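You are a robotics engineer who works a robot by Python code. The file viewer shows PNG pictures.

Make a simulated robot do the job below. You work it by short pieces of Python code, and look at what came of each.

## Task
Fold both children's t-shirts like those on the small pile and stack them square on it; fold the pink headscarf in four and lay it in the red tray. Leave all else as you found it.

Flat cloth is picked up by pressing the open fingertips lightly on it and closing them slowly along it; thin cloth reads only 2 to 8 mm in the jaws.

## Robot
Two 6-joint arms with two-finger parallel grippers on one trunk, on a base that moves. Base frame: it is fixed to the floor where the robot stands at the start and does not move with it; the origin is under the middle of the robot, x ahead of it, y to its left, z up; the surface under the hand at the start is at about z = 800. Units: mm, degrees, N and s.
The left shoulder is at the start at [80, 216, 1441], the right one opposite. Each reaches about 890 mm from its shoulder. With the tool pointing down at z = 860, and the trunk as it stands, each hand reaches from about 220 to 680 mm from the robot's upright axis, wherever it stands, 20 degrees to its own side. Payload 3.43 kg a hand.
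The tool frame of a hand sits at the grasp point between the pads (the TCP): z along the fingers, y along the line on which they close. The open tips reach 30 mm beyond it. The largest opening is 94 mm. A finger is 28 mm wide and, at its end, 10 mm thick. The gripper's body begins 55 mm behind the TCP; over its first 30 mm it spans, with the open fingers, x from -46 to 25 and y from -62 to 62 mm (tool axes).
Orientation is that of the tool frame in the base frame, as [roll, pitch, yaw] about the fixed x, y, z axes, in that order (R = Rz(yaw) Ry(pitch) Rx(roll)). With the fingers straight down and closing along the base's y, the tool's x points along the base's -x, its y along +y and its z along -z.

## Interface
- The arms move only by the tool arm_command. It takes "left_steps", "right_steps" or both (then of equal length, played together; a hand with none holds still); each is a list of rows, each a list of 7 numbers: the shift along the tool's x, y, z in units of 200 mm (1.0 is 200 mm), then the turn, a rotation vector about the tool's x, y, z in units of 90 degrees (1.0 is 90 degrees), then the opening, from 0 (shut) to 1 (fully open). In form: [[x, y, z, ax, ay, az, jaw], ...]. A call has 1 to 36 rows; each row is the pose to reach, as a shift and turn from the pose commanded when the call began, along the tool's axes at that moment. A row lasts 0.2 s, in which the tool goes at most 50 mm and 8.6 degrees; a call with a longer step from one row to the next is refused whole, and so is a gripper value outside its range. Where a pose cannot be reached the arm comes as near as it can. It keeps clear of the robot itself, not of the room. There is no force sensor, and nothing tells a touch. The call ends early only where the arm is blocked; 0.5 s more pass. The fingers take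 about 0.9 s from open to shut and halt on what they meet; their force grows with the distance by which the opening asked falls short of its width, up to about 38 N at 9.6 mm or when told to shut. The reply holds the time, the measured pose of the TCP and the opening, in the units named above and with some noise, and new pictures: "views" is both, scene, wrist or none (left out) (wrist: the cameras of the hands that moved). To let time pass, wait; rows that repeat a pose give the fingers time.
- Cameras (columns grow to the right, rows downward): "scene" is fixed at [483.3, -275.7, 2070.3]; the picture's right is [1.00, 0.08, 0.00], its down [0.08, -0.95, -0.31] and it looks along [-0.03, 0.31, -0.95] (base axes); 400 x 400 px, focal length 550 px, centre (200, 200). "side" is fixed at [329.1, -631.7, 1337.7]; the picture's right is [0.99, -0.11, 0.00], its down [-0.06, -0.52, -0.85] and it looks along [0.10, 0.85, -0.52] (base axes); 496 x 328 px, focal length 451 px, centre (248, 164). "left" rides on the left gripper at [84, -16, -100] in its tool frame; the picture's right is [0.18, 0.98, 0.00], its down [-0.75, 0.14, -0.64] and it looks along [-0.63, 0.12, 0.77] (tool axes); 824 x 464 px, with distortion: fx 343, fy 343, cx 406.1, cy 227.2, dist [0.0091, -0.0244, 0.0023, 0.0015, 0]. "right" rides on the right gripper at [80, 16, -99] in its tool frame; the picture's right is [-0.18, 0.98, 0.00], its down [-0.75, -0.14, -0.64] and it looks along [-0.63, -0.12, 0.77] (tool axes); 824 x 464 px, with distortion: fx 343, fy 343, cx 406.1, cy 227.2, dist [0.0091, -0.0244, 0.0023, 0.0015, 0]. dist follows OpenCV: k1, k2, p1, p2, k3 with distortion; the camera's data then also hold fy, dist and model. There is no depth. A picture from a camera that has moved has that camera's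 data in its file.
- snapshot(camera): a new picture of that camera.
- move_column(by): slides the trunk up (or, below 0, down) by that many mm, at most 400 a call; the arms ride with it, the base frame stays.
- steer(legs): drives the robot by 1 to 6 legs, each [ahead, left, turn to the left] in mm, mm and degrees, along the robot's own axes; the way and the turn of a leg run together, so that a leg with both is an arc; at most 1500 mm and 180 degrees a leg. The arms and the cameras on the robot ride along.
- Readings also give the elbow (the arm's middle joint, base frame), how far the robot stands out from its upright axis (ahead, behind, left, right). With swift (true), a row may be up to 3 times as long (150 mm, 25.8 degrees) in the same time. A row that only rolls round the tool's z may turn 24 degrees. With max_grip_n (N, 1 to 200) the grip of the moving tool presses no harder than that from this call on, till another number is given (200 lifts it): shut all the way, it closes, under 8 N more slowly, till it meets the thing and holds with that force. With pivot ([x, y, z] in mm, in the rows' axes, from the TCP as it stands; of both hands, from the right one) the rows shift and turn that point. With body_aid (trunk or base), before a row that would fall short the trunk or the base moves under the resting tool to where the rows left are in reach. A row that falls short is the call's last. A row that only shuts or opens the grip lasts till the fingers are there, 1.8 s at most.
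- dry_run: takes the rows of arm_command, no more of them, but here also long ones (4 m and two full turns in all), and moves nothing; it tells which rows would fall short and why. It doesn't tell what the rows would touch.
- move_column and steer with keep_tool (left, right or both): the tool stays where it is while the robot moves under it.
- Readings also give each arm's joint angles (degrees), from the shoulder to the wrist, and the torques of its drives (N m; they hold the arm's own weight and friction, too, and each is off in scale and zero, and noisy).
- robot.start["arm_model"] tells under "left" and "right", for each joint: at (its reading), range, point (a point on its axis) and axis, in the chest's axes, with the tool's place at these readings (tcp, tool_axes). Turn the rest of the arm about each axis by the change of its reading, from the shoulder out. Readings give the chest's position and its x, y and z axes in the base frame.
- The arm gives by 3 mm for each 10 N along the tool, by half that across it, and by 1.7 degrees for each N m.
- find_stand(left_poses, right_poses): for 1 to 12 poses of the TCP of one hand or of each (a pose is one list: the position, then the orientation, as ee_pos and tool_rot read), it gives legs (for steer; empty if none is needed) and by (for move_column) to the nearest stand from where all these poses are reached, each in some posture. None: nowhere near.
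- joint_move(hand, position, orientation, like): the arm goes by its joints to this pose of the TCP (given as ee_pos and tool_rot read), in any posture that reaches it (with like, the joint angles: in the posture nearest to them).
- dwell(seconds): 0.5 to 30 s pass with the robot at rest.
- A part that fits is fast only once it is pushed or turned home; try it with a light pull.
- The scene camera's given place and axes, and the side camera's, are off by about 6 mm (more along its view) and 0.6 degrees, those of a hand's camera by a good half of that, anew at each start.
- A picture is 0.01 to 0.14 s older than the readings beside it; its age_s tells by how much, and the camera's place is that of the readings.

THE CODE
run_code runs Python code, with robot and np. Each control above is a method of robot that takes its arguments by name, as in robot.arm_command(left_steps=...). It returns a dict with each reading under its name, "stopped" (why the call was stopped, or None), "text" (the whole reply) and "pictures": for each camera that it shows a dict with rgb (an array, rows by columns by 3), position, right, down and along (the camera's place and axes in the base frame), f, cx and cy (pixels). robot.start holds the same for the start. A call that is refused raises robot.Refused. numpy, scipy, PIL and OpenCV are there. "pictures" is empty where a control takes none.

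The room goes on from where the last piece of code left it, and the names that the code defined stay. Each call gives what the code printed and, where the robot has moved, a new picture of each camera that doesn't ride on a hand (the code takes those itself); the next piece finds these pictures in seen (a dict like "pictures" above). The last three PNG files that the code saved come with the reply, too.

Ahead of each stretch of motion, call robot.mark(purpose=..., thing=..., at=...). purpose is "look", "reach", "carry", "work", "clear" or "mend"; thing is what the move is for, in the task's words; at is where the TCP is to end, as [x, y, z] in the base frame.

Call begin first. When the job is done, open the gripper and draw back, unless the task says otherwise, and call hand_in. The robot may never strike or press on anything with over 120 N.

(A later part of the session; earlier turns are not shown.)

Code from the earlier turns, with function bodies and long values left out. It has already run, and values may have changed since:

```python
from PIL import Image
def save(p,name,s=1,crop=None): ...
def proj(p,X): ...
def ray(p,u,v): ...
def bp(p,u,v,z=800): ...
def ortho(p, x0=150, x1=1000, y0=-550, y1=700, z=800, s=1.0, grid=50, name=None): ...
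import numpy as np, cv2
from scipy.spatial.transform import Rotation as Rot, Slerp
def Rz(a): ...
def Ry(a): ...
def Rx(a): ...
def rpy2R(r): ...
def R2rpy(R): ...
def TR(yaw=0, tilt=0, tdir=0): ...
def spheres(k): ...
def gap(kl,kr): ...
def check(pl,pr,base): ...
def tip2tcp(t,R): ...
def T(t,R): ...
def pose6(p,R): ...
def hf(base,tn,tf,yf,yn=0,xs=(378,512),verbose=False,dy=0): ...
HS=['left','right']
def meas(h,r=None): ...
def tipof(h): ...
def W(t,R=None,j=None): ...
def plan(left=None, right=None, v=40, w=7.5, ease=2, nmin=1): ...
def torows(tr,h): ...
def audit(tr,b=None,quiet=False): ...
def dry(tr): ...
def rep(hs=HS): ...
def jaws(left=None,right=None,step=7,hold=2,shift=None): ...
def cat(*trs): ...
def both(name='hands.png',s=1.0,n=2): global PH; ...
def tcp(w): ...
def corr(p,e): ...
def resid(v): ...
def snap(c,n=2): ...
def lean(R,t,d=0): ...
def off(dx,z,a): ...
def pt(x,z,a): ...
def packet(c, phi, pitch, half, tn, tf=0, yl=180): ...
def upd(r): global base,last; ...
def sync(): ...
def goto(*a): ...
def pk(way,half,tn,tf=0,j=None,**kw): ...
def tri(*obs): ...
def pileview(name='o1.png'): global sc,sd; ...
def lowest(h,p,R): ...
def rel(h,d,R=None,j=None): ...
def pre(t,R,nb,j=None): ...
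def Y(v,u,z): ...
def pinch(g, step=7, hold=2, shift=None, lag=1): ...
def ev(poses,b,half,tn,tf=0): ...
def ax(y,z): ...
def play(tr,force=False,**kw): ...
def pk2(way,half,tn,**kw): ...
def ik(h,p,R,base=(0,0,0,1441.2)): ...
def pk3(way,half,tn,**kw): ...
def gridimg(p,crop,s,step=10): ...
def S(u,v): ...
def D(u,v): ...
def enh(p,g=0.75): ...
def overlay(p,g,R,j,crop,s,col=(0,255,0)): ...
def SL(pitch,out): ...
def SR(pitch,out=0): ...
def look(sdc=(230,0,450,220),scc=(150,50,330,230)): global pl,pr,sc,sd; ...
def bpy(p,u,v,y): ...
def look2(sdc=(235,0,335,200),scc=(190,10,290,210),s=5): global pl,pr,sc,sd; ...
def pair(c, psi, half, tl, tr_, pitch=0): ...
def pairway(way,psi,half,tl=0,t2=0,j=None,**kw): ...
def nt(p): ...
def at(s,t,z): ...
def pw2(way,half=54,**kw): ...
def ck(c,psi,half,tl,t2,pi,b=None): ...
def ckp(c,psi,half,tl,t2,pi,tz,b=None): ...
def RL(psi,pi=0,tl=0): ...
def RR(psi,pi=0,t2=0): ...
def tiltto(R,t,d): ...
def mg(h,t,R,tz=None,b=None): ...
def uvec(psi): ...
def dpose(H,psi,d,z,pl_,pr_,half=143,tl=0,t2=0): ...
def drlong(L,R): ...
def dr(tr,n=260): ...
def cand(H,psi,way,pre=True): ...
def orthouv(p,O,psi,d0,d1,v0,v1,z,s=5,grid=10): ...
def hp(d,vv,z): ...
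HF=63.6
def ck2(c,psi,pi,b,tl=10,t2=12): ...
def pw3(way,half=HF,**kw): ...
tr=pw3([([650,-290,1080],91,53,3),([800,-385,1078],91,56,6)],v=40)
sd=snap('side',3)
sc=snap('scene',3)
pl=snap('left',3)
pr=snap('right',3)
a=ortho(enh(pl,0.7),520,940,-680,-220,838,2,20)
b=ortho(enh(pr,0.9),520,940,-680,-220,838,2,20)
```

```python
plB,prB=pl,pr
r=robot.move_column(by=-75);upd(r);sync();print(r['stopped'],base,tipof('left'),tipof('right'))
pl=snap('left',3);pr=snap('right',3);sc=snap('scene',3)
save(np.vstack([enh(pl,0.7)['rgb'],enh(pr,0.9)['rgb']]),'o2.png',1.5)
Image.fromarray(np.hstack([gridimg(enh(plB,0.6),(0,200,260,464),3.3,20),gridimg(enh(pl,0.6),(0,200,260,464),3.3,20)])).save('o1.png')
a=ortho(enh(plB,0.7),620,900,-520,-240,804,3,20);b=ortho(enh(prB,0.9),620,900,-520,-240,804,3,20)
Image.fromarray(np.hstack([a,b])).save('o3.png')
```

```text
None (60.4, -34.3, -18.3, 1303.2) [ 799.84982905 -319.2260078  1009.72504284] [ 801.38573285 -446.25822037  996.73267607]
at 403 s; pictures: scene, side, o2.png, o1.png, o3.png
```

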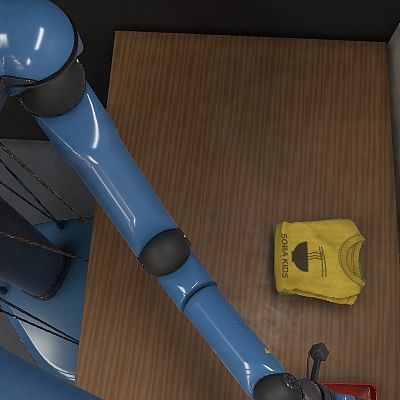

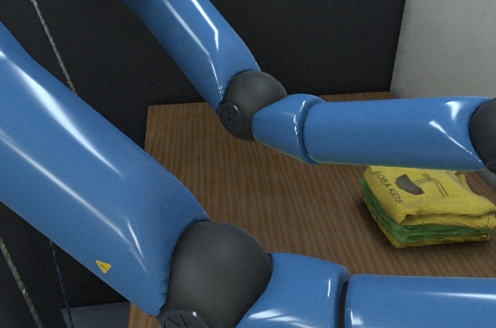

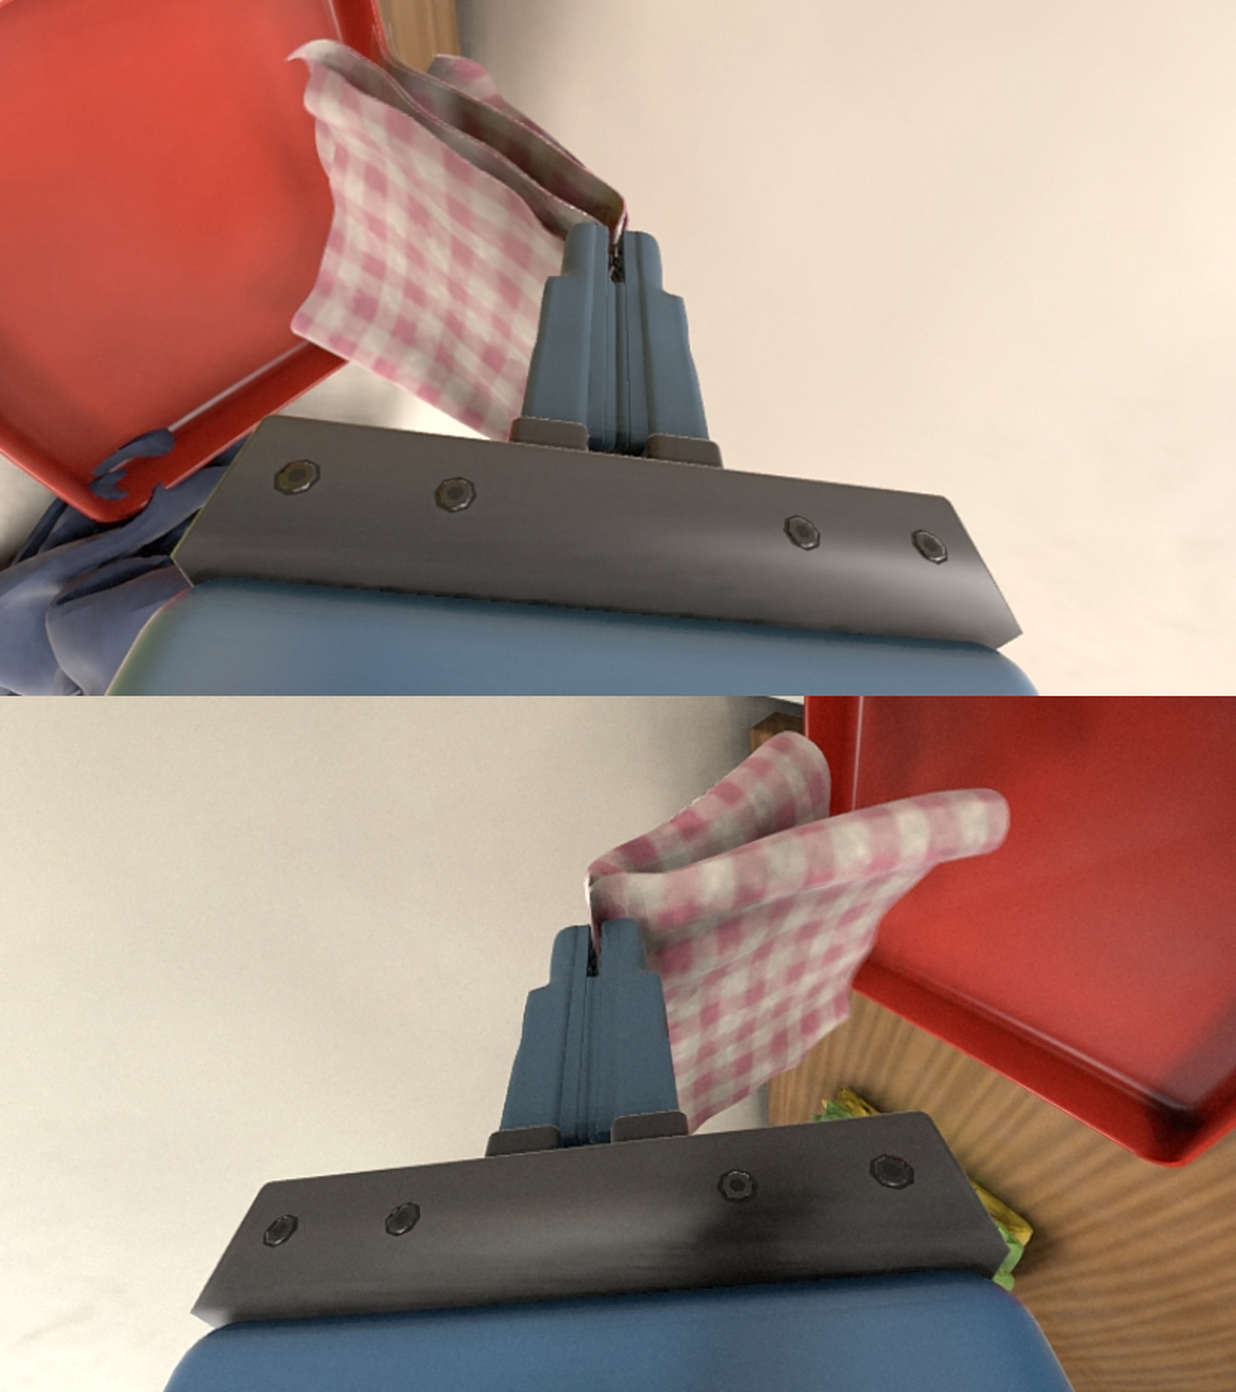

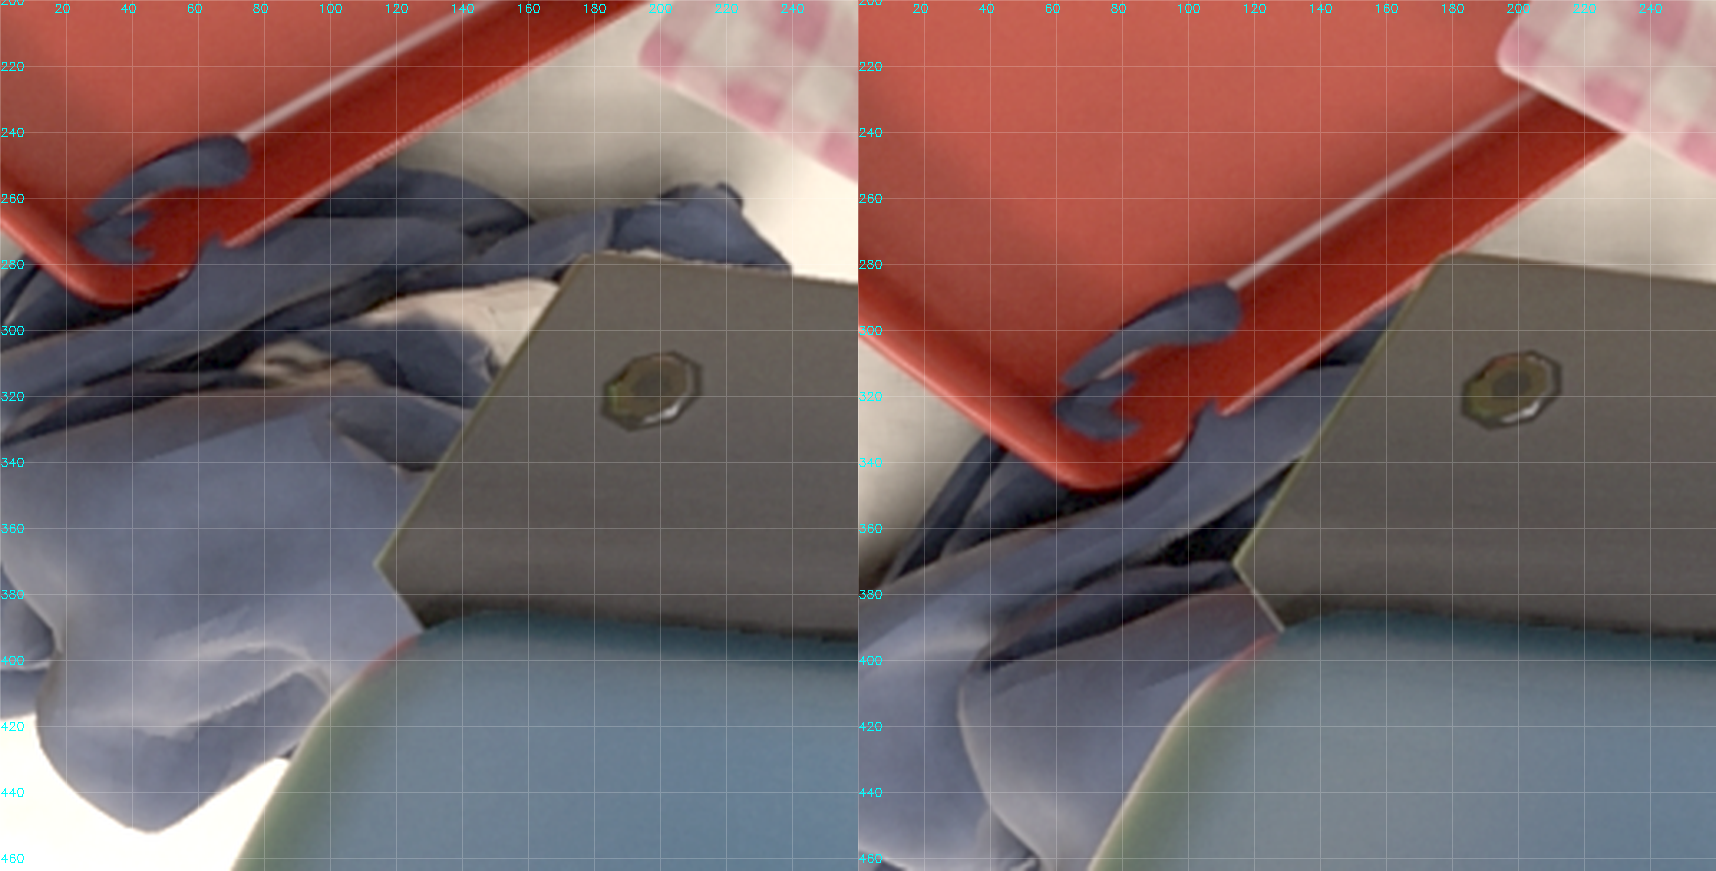

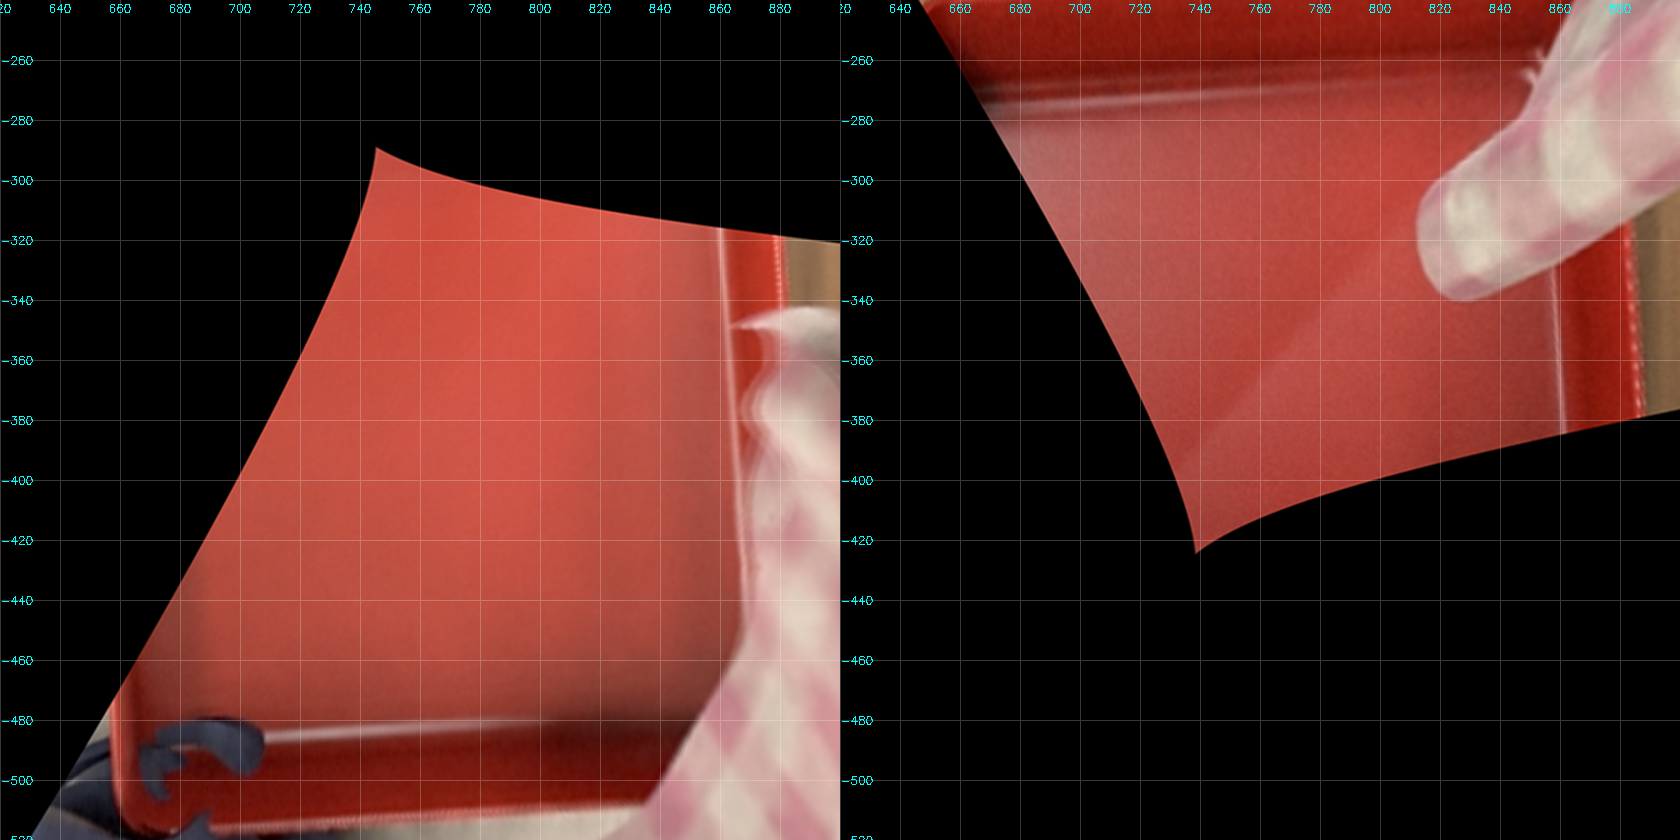

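```python
print('notch',tri((plB,64,270),(pl,107,321)),'patch',tri((plB,75,247),(pl,115,295)))
print('corner',tri((plB,36,292),(pl,72,348)))
print('garm',tri((plB,100,318),(pl,140,372)), 'tubeend',tri((pl,196,218),(pr,668,78)))
def pw4(way,half=HF,**kw):
    L=[];R=[]
    for c,ps,pi,roll,tl,t2 in way:
        l,r_=pair(c,ps,half,tl,t2,pi)
        ax_=uvec(ps);Q=Rot.from_rotvec(ax_*np.radians(roll)).as_matrix();c=np.array(c,float)
        L.append(W(c+Q@(l[0]-c),Q@l[1]));R.append(W(c+Q@(r_[0]-c),Q@r_[1]))
    return plan(left=L,right=R,**kw)
TC=np.array([761,-377.]);TA=np.radians(3)
def rimgap(h,p,R,j):
    # least distance of finger and palm points from the tray's walls (mm), and lowest camera corner
    pts=[]
    for s in np.arange(0,86,3):
        t=10 if s<17 else 17+(s-17)*0.12
        for x in(-14,14):
            for sg in(-1,1): pts.append((x,sg*(j/2+1+t),30-s))
    pts+=[(x,y,-55) for x in(-46,25) for y in np.linspace(-62,62,13)]
    X=np.array([p+R@np.array(q,float) for q in pts])
    q=(X[:,:2]-TC)@np.array([[np.cos(TA),-np.sin(TA)],[np.sin(TA),np.cos(TA)]])
    dw=np.abs(np.maximum(np.abs(q[:,0])-104,np.abs(q[:,1])-107))-3
    return round(float(np.hypot(np.maximum(dw,0),np.maximum(X[:,2]-839,0)).min()),1),round(float(X[:,2].min()),1),lowest(h,p,R)[2].tolist()
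def yc(x): return -373+(x-761)*np.tan(TA)
wayA=[([866,yc(866),1000],93,60,2,10,12),([864,yc(864),962],93,60,0,10,12)]
wayB=[([828,yc(828),956],93,55,-1,10,12),([790,yc(790),917],93,48,-1,9,10),([746,yc(746),874],93,40,0,7,6),([712,yc(712),842],93,33,0,5,3),([697,yc(697),826],93,30,0,4,2)]
tr=pw4(wayA+wayB,v=30);audit(tr);print(dr(tr,500))
for h in HS: print(h,[rimgap(h,*r_) for r_ in tr[h][-5:]])
```

```text
notch (array([ 690.4, -483.6,  835.3]), [0.0, 0.1]) patch (array([ 705.8, -479.3,  821.2]), [1.3, 1.4])
corner (array([ 664.4, -494.6,  828.4]), [1.7, 1.9])
garm (array([ 684.9, -531.5,  857.2]), [2.3, 2.5]) tubeend (array([ 770.6, -421.9,  853.9]), [1.1, 1.6])
rows 13 margins L,R,gap [11. -1. 38.] at [ 4  4 12]
every row is in reach
left [(48.5, 881.9, [660.0, -191.0, 934.0]), (32.0, 861.8, [640.0, -194.0, 923.0]), (22.6, 841.2, [620.0, -197.0, 911.0]), (15.4, 827.0, [608.0, -200.0, 903.0]), (6.1, 819.7, [602.0, -201.0, 898.0])]
right [(53.5, 882.9, [679.0, -564.0, 937.0]), (38.1, 861.9, [658.0, -562.0, 925.0]), (30.5, 841.6, [637.0, -559.0, 915.0]), (15.4, 827.4, [625.0, -558.0, 906.0]), (6.1, 820.1, [619.0, -557.0, 902.0])]
at 404 s; pictures: scene, side
```

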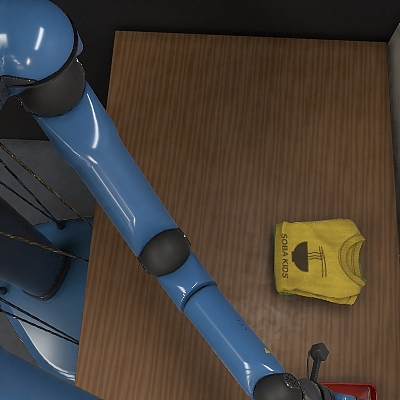

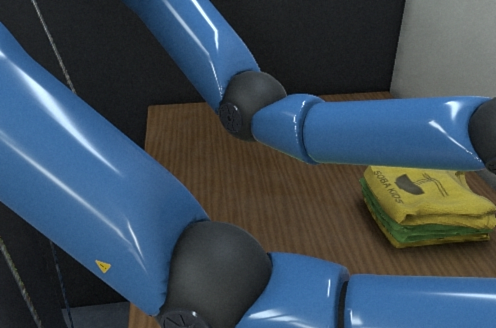

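```python
robot.mark(purpose='carry',thing='pink headscarf',at=[682,-376,852])
tr=pw4(wayA,v=24);play(tr)
pl=snap('left',3);pr=snap('right',3)
save(np.vstack([enh(pl,0.7)['rgb'],enh(pr,0.9)['rgb']]),'o2.png',1.5);print(last['left_elbow'],last['right_elbow'])
```

```text
left tip [ 859.9 -303.5  960.9] err [-0.7  0.5 -1. ] rot 0.3 open 2.7 tq [-0.18, 23.23, -0.63, 7.8, -0.58, 0.65, -0.1]
right tip [ 867.5 -430.7  961.6] err [ 0.2  0.4 -0.3] rot 0.3 open 1.8 tq [0.17, 17.77, -0.08, 6.5, 0.26, 0.52, -0.08]
t 405.9 base (60.3, -34.2, -18.3, 1303.2)
[423.0, -57.0, 1096.0] [382.0, -381.0, 1159.0]
at 406 s; pictures: scene, side, o2.png
```

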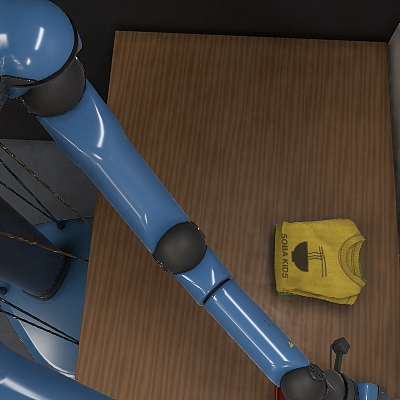

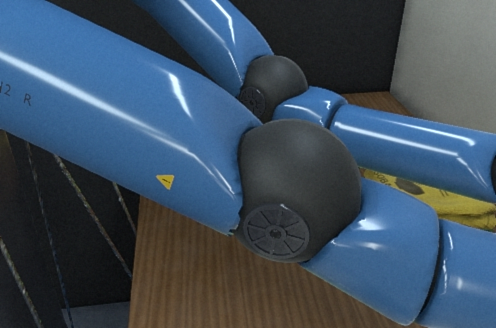

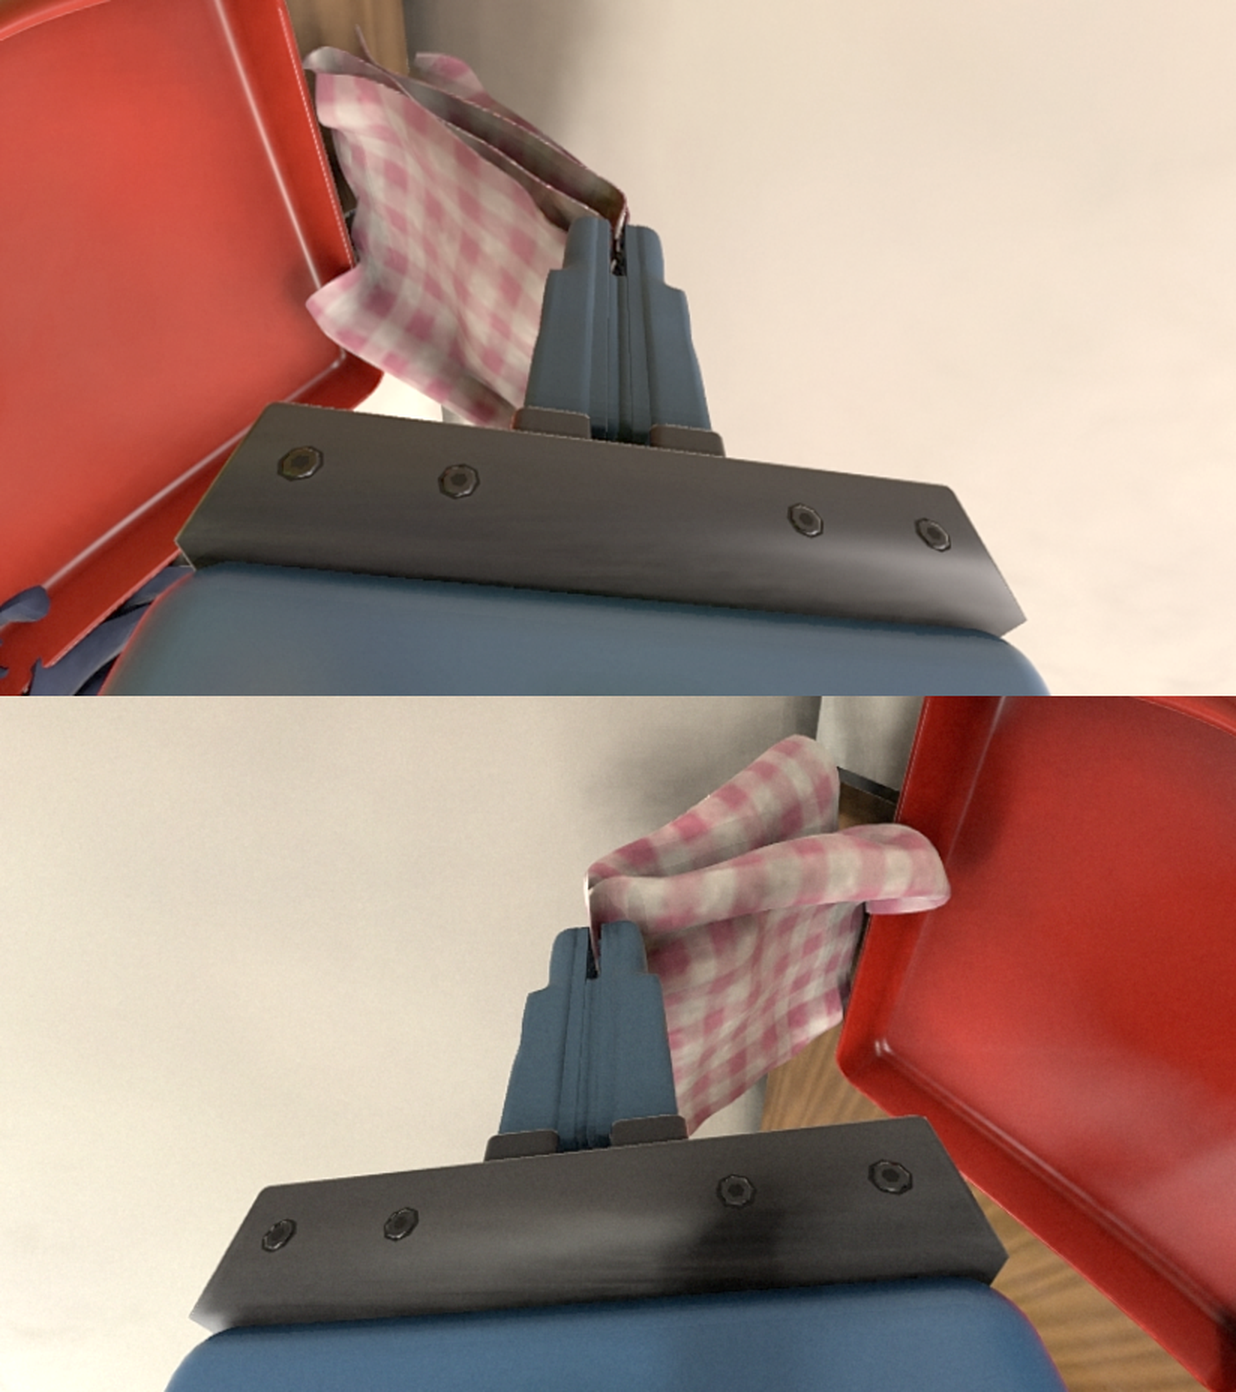

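```python
tr=pw4([([824,yc(824),960],93,55,-1,10,12)],v=14);play(tr)
pl=snap('left',3);pr=snap('right',3)
save(np.vstack([enh(pl,0.7)['rgb'],enh(pr,0.9)['rgb']]),'o2.png',1.5)
```

```text
left tip [ 820.2 -305.4  958. ] err [-0.4  0.8 -0.7] rot 0.3 open 2.7 tq [-0.05, 22.37, -0.6, 7.26, -0.53, 0.71, -0.09]
right tip [ 827.2 -432.9  960. ] err [-0.1  0.3 -1.1] rot 0.3 open 1.8 tq [0.0, 17.16, -0.02, 6.62, 0.37, 0.85, -0.12]
t 407.7 base (60.4, -34.2, -18.3, 1303.2)
at 408 s; pictures: scene, side, o2.png
```

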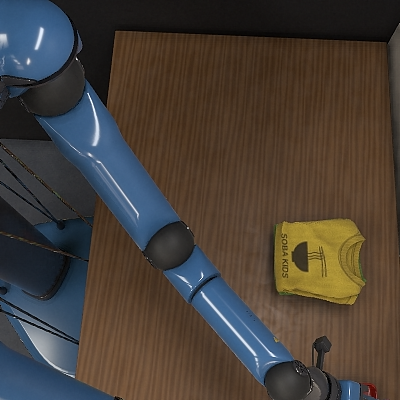

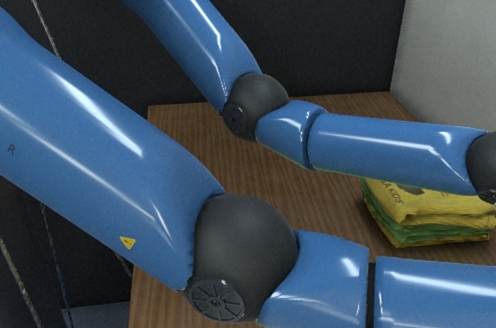

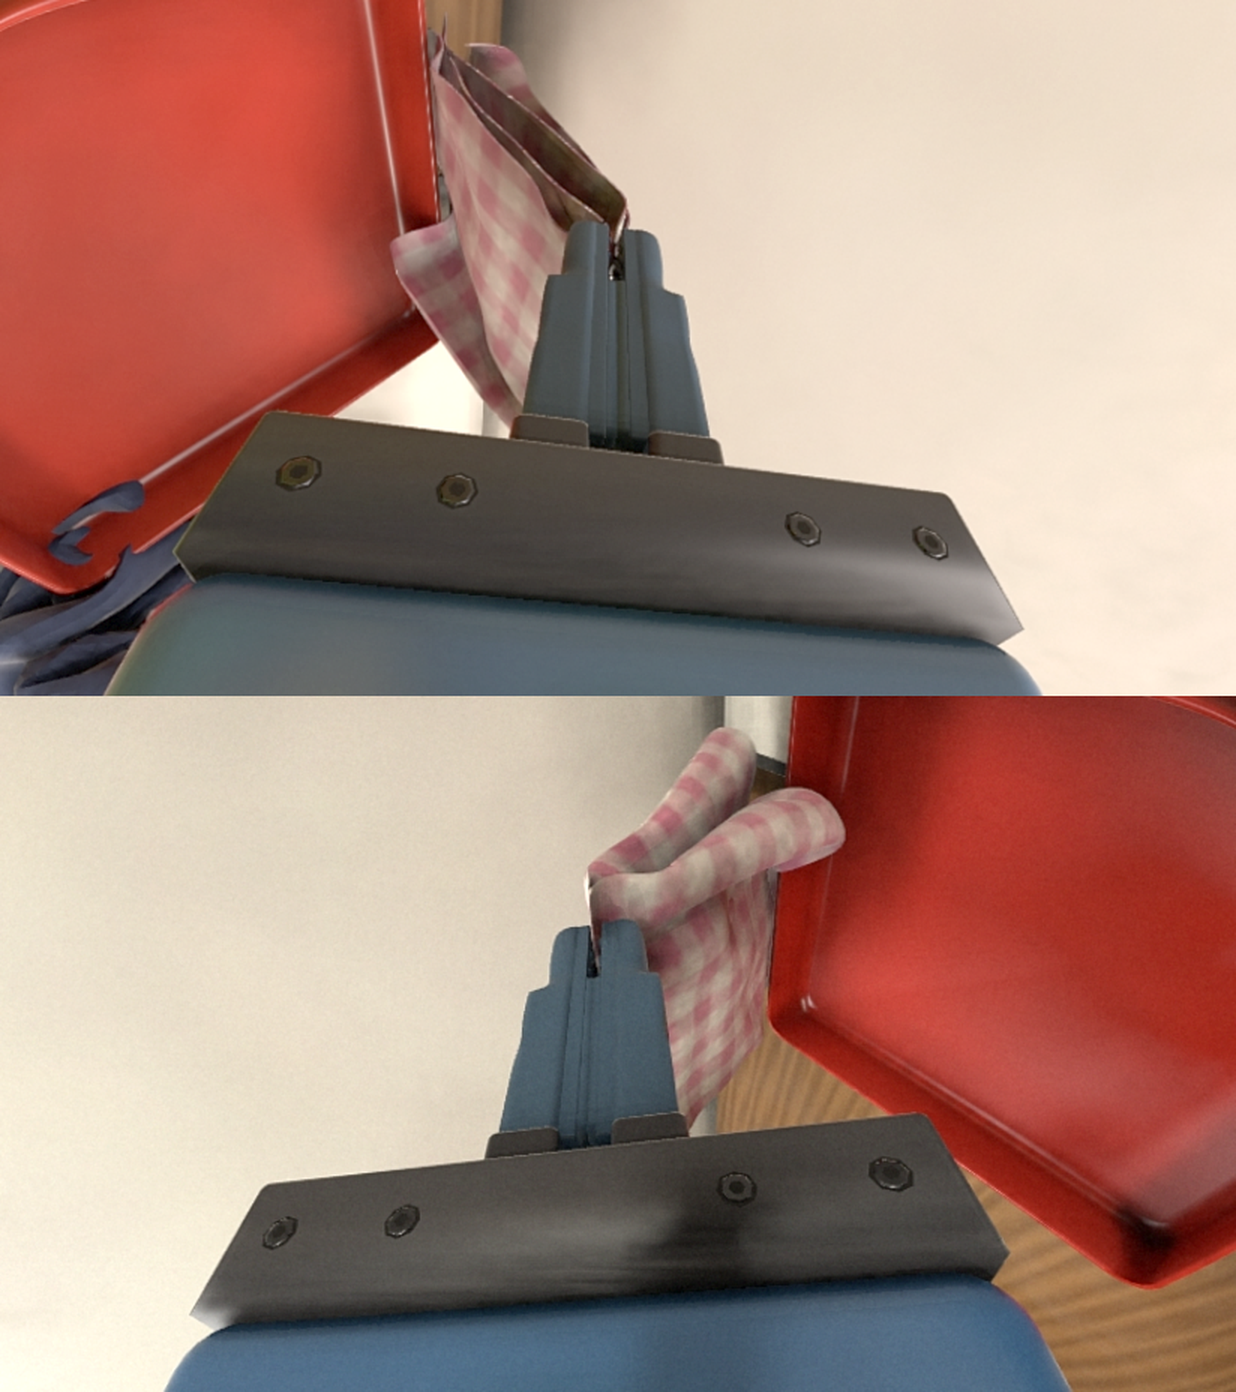

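```python
way=[([790,yc(790),950],93,50,-1,10,12),([758,yc(758),923],93,44,0,9,10),([732,yc(732),890],93,38,0,7,7),([712,yc(712),852],93,33,0,5,4),([702,yc(702),834],93,30,0,4,2)]
tr=pw4(way,v=22);audit(tr);play(tr)
pl=snap('left',3);pr=snap('right',3)
save(np.vstack([enh(pl,0.7)['rgb'],enh(pr,0.9)['rgb']]),'o2.png',1.5)
a=ortho(enh(pl,0.7),630,900,-510,-240,808,3,20);b=ortho(enh(pr,0.9),630,900,-510,-240,808,3,20)
Image.fromarray(np.hstack([a,b])).save('o3.png')
```

```text
rows 10 margins L,R,gap [17. 15. 38.] at [9 0 9]
left tip [ 698.  -312.5  834.1] err [-0.6 -0.   0.1] rot 0.4 open 2.7 tq [0.25, 20.95, -0.59, 7.18, -0.33, 0.28, -0.1]
right tip [ 704.8 -439.6  833.8] err [-0.5  0.  -0.2] rot 0.2 open 1.8 tq [-0.37, 14.01, -0.1, 6.09, 0.02, 0.46, -0.07]
t 410.7 base (60.2, -34.2, -18.3, 1303.2)
at 411 s; pictures: scene, side, o2.png, o3.png
```

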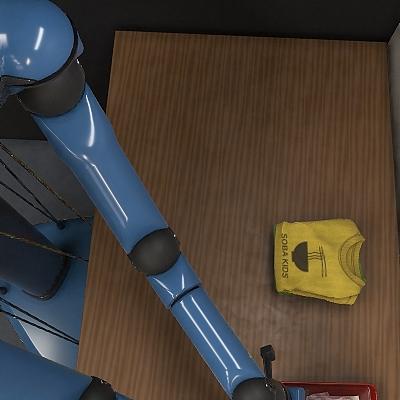

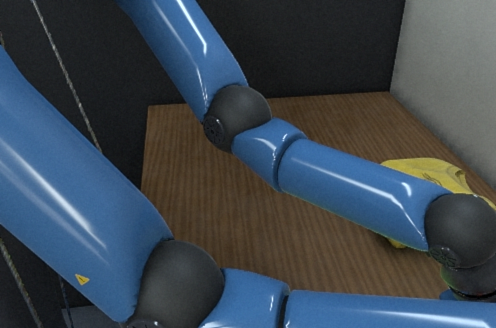

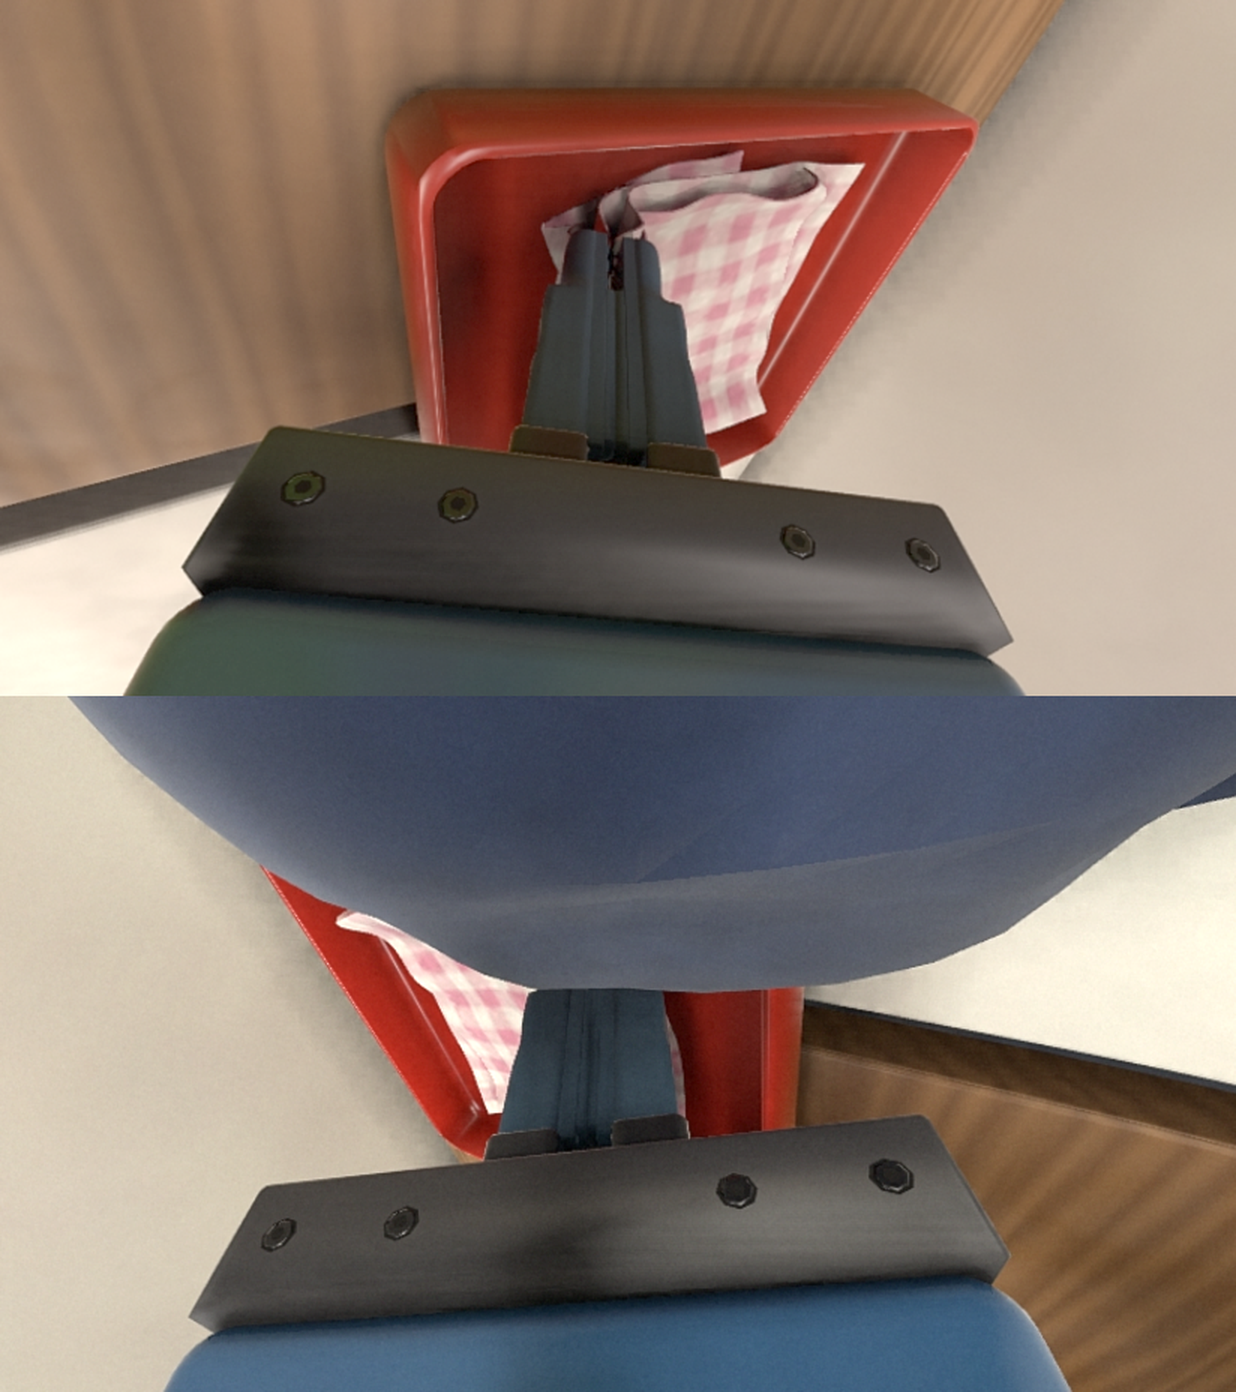

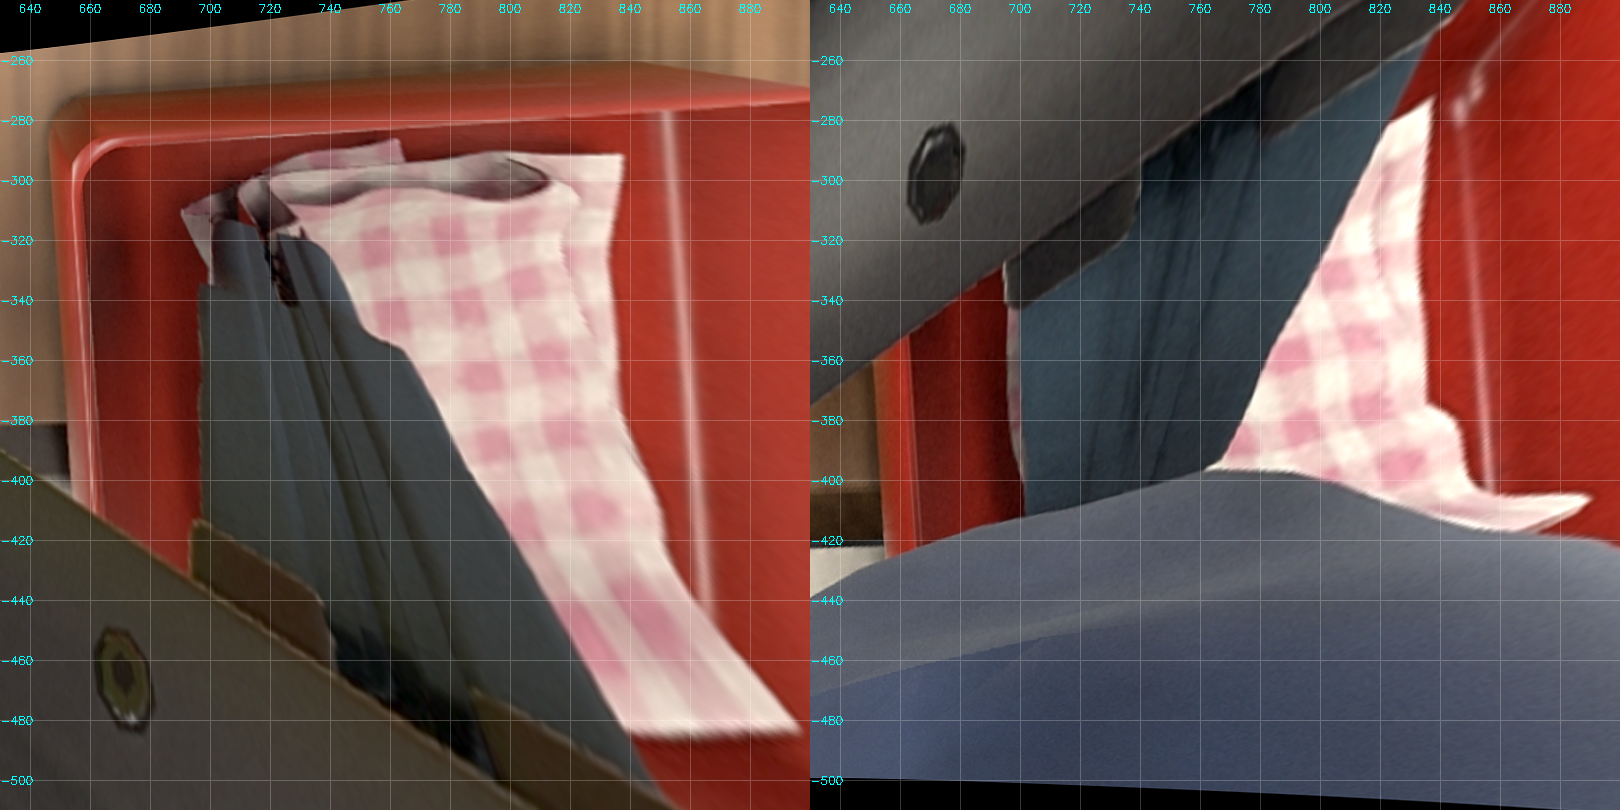

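```python
robot.mark(purpose='mend',thing='pink headscarf',at=[805,-370,970])
way=[([722,yc(722),872],92,36,0,6,0),([780,yc(780),932],86,48,2,9,6),([832,yc(832),955],80,55,3,10,10)]
tr=pw4(way,v=24);audit(tr);play(tr)
pl=snap('left',3);pr=snap('right',3)
save(np.vstack([enh(pl,0.7)['rgb'],enh(pr,0.9)['rgb']]),'o2.png',1.5)
```

```text
rows 10 margins L,R,gap [18. 25. 37.] at [0 9 1]
left tip [ 843.5 -306.1  957.5] err [ 0.6  0.5 -0.6] rot 0.5 open 2.7 tq [-0.13, 21.78, -0.62, 7.85, -0.48, 0.85, -0.06]
right tip [ 821.5 -431.5  951.3] err [ 0.5  0.4 -0.3] rot 0.2 open 1.8 tq [-0.66, 15.8, 0.03, 6.67, 0.13, 1.25, -0.05]
t 413.1 base (60.5, -34.3, -18.3, 1303.1)
at 413 s; pictures: scene, side, o2.png
```

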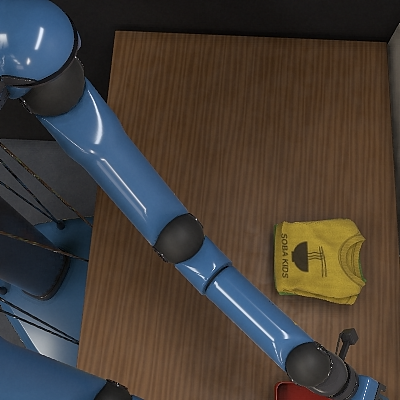

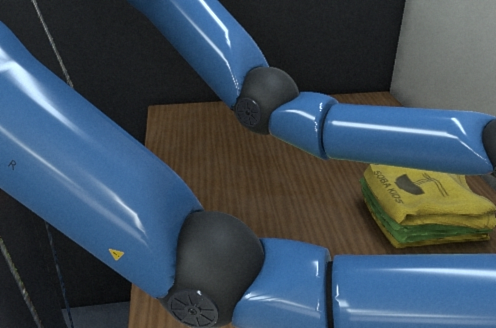

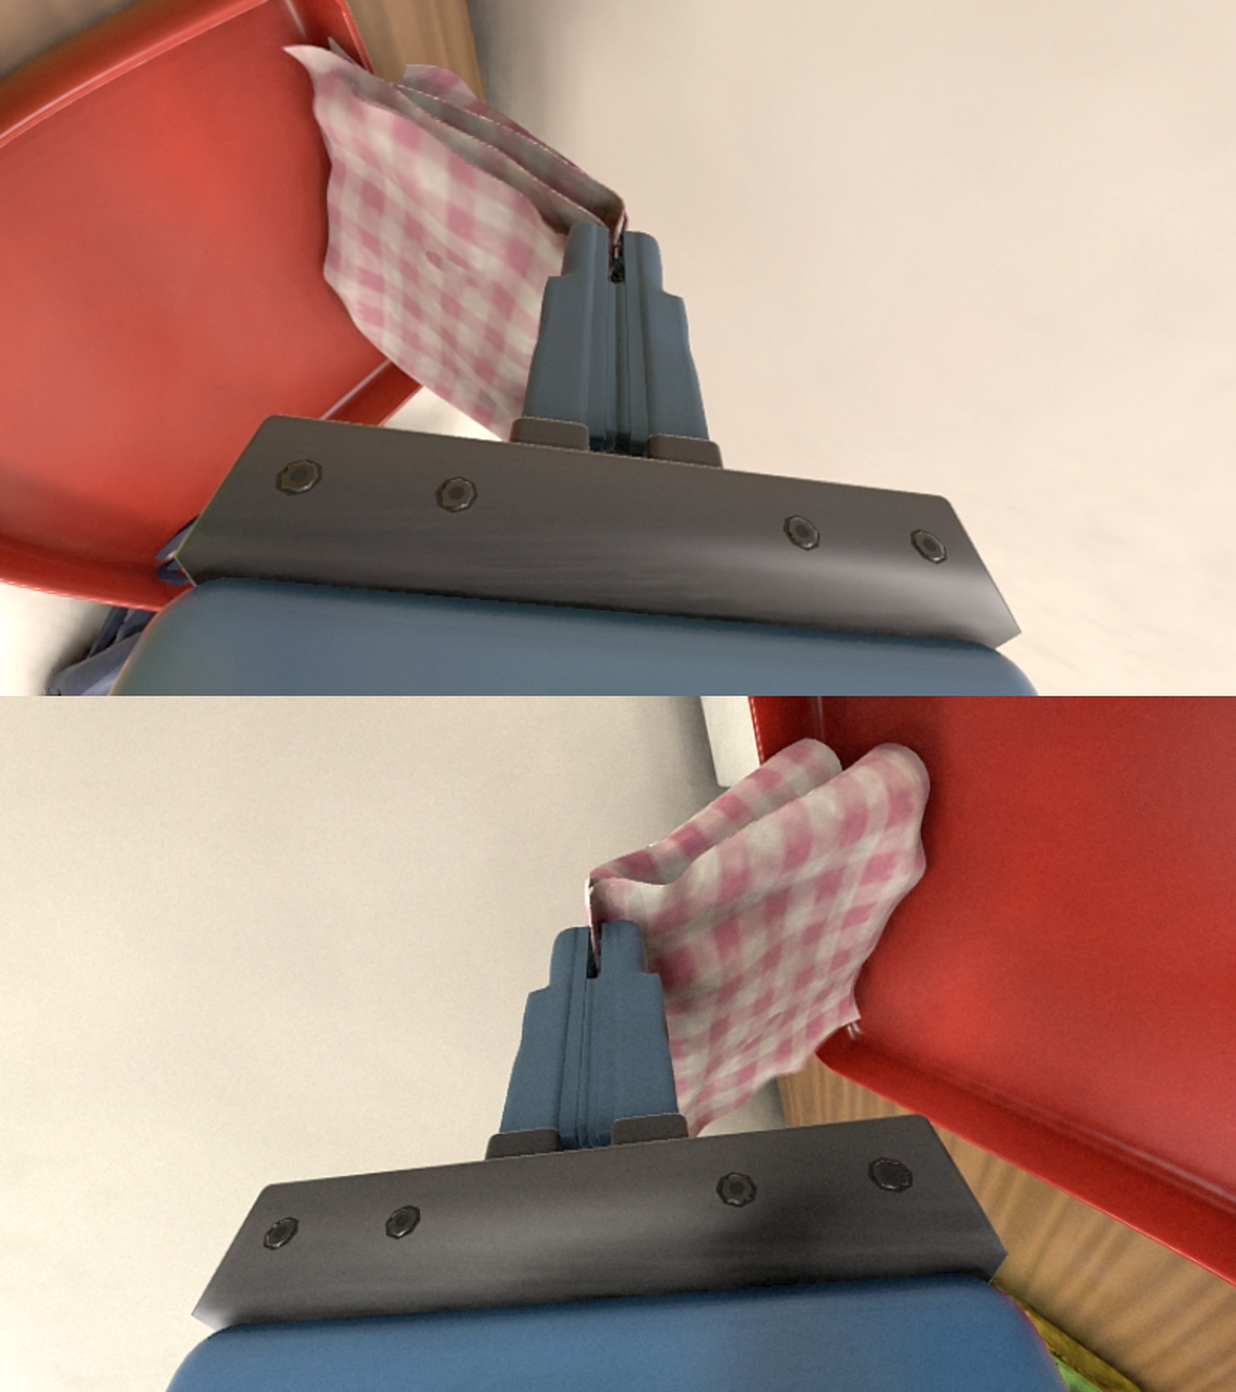

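```python
print('C',tri((pl,189,32),(pr,573,215)))
print('mid',tri((pl,217,183),(pr,616,115)))
for uv in ((595,32),(612,42),(619,60),(616,115),(590,150),(572,200)): print(uv,bp(pr,*uv,806).round())
for uv in ((210,65),(218,130),(217,183),(240,222)): print(uv,bp(pl,*uv,808).round())
save(enh(pr,0.8),'o1.png',4.5,crop=(440,0,680,280))
save(enh(pl,0.8),'o2.png',4.5,crop=(150,0,400,280))
```

```text
C (array([ 842.5, -288.9,  815.2]), [1.2, 0.7])
mid (array([ 815.3, -386.7,  812.3]), [1.1, 1.3])
(595, 32) [ 834. -431.  806.]
(612, 42) [ 824. -426.  806.]
(619, 60) [ 819. -416.  806.]
(616, 115) [ 818. -382.  806.]
(590, 150) [ 835. -351.  806.]
(572, 200) [ 850. -295.  806.]
(210, 65) [ 849. -313.  808.]
(218, 130) [ 836. -354.  808.]
(217, 183) [ 817. -391.  808.]
(240, 222) [ 816. -441.  808.]
at 413 s; pictures: o1.png, o2.png
```

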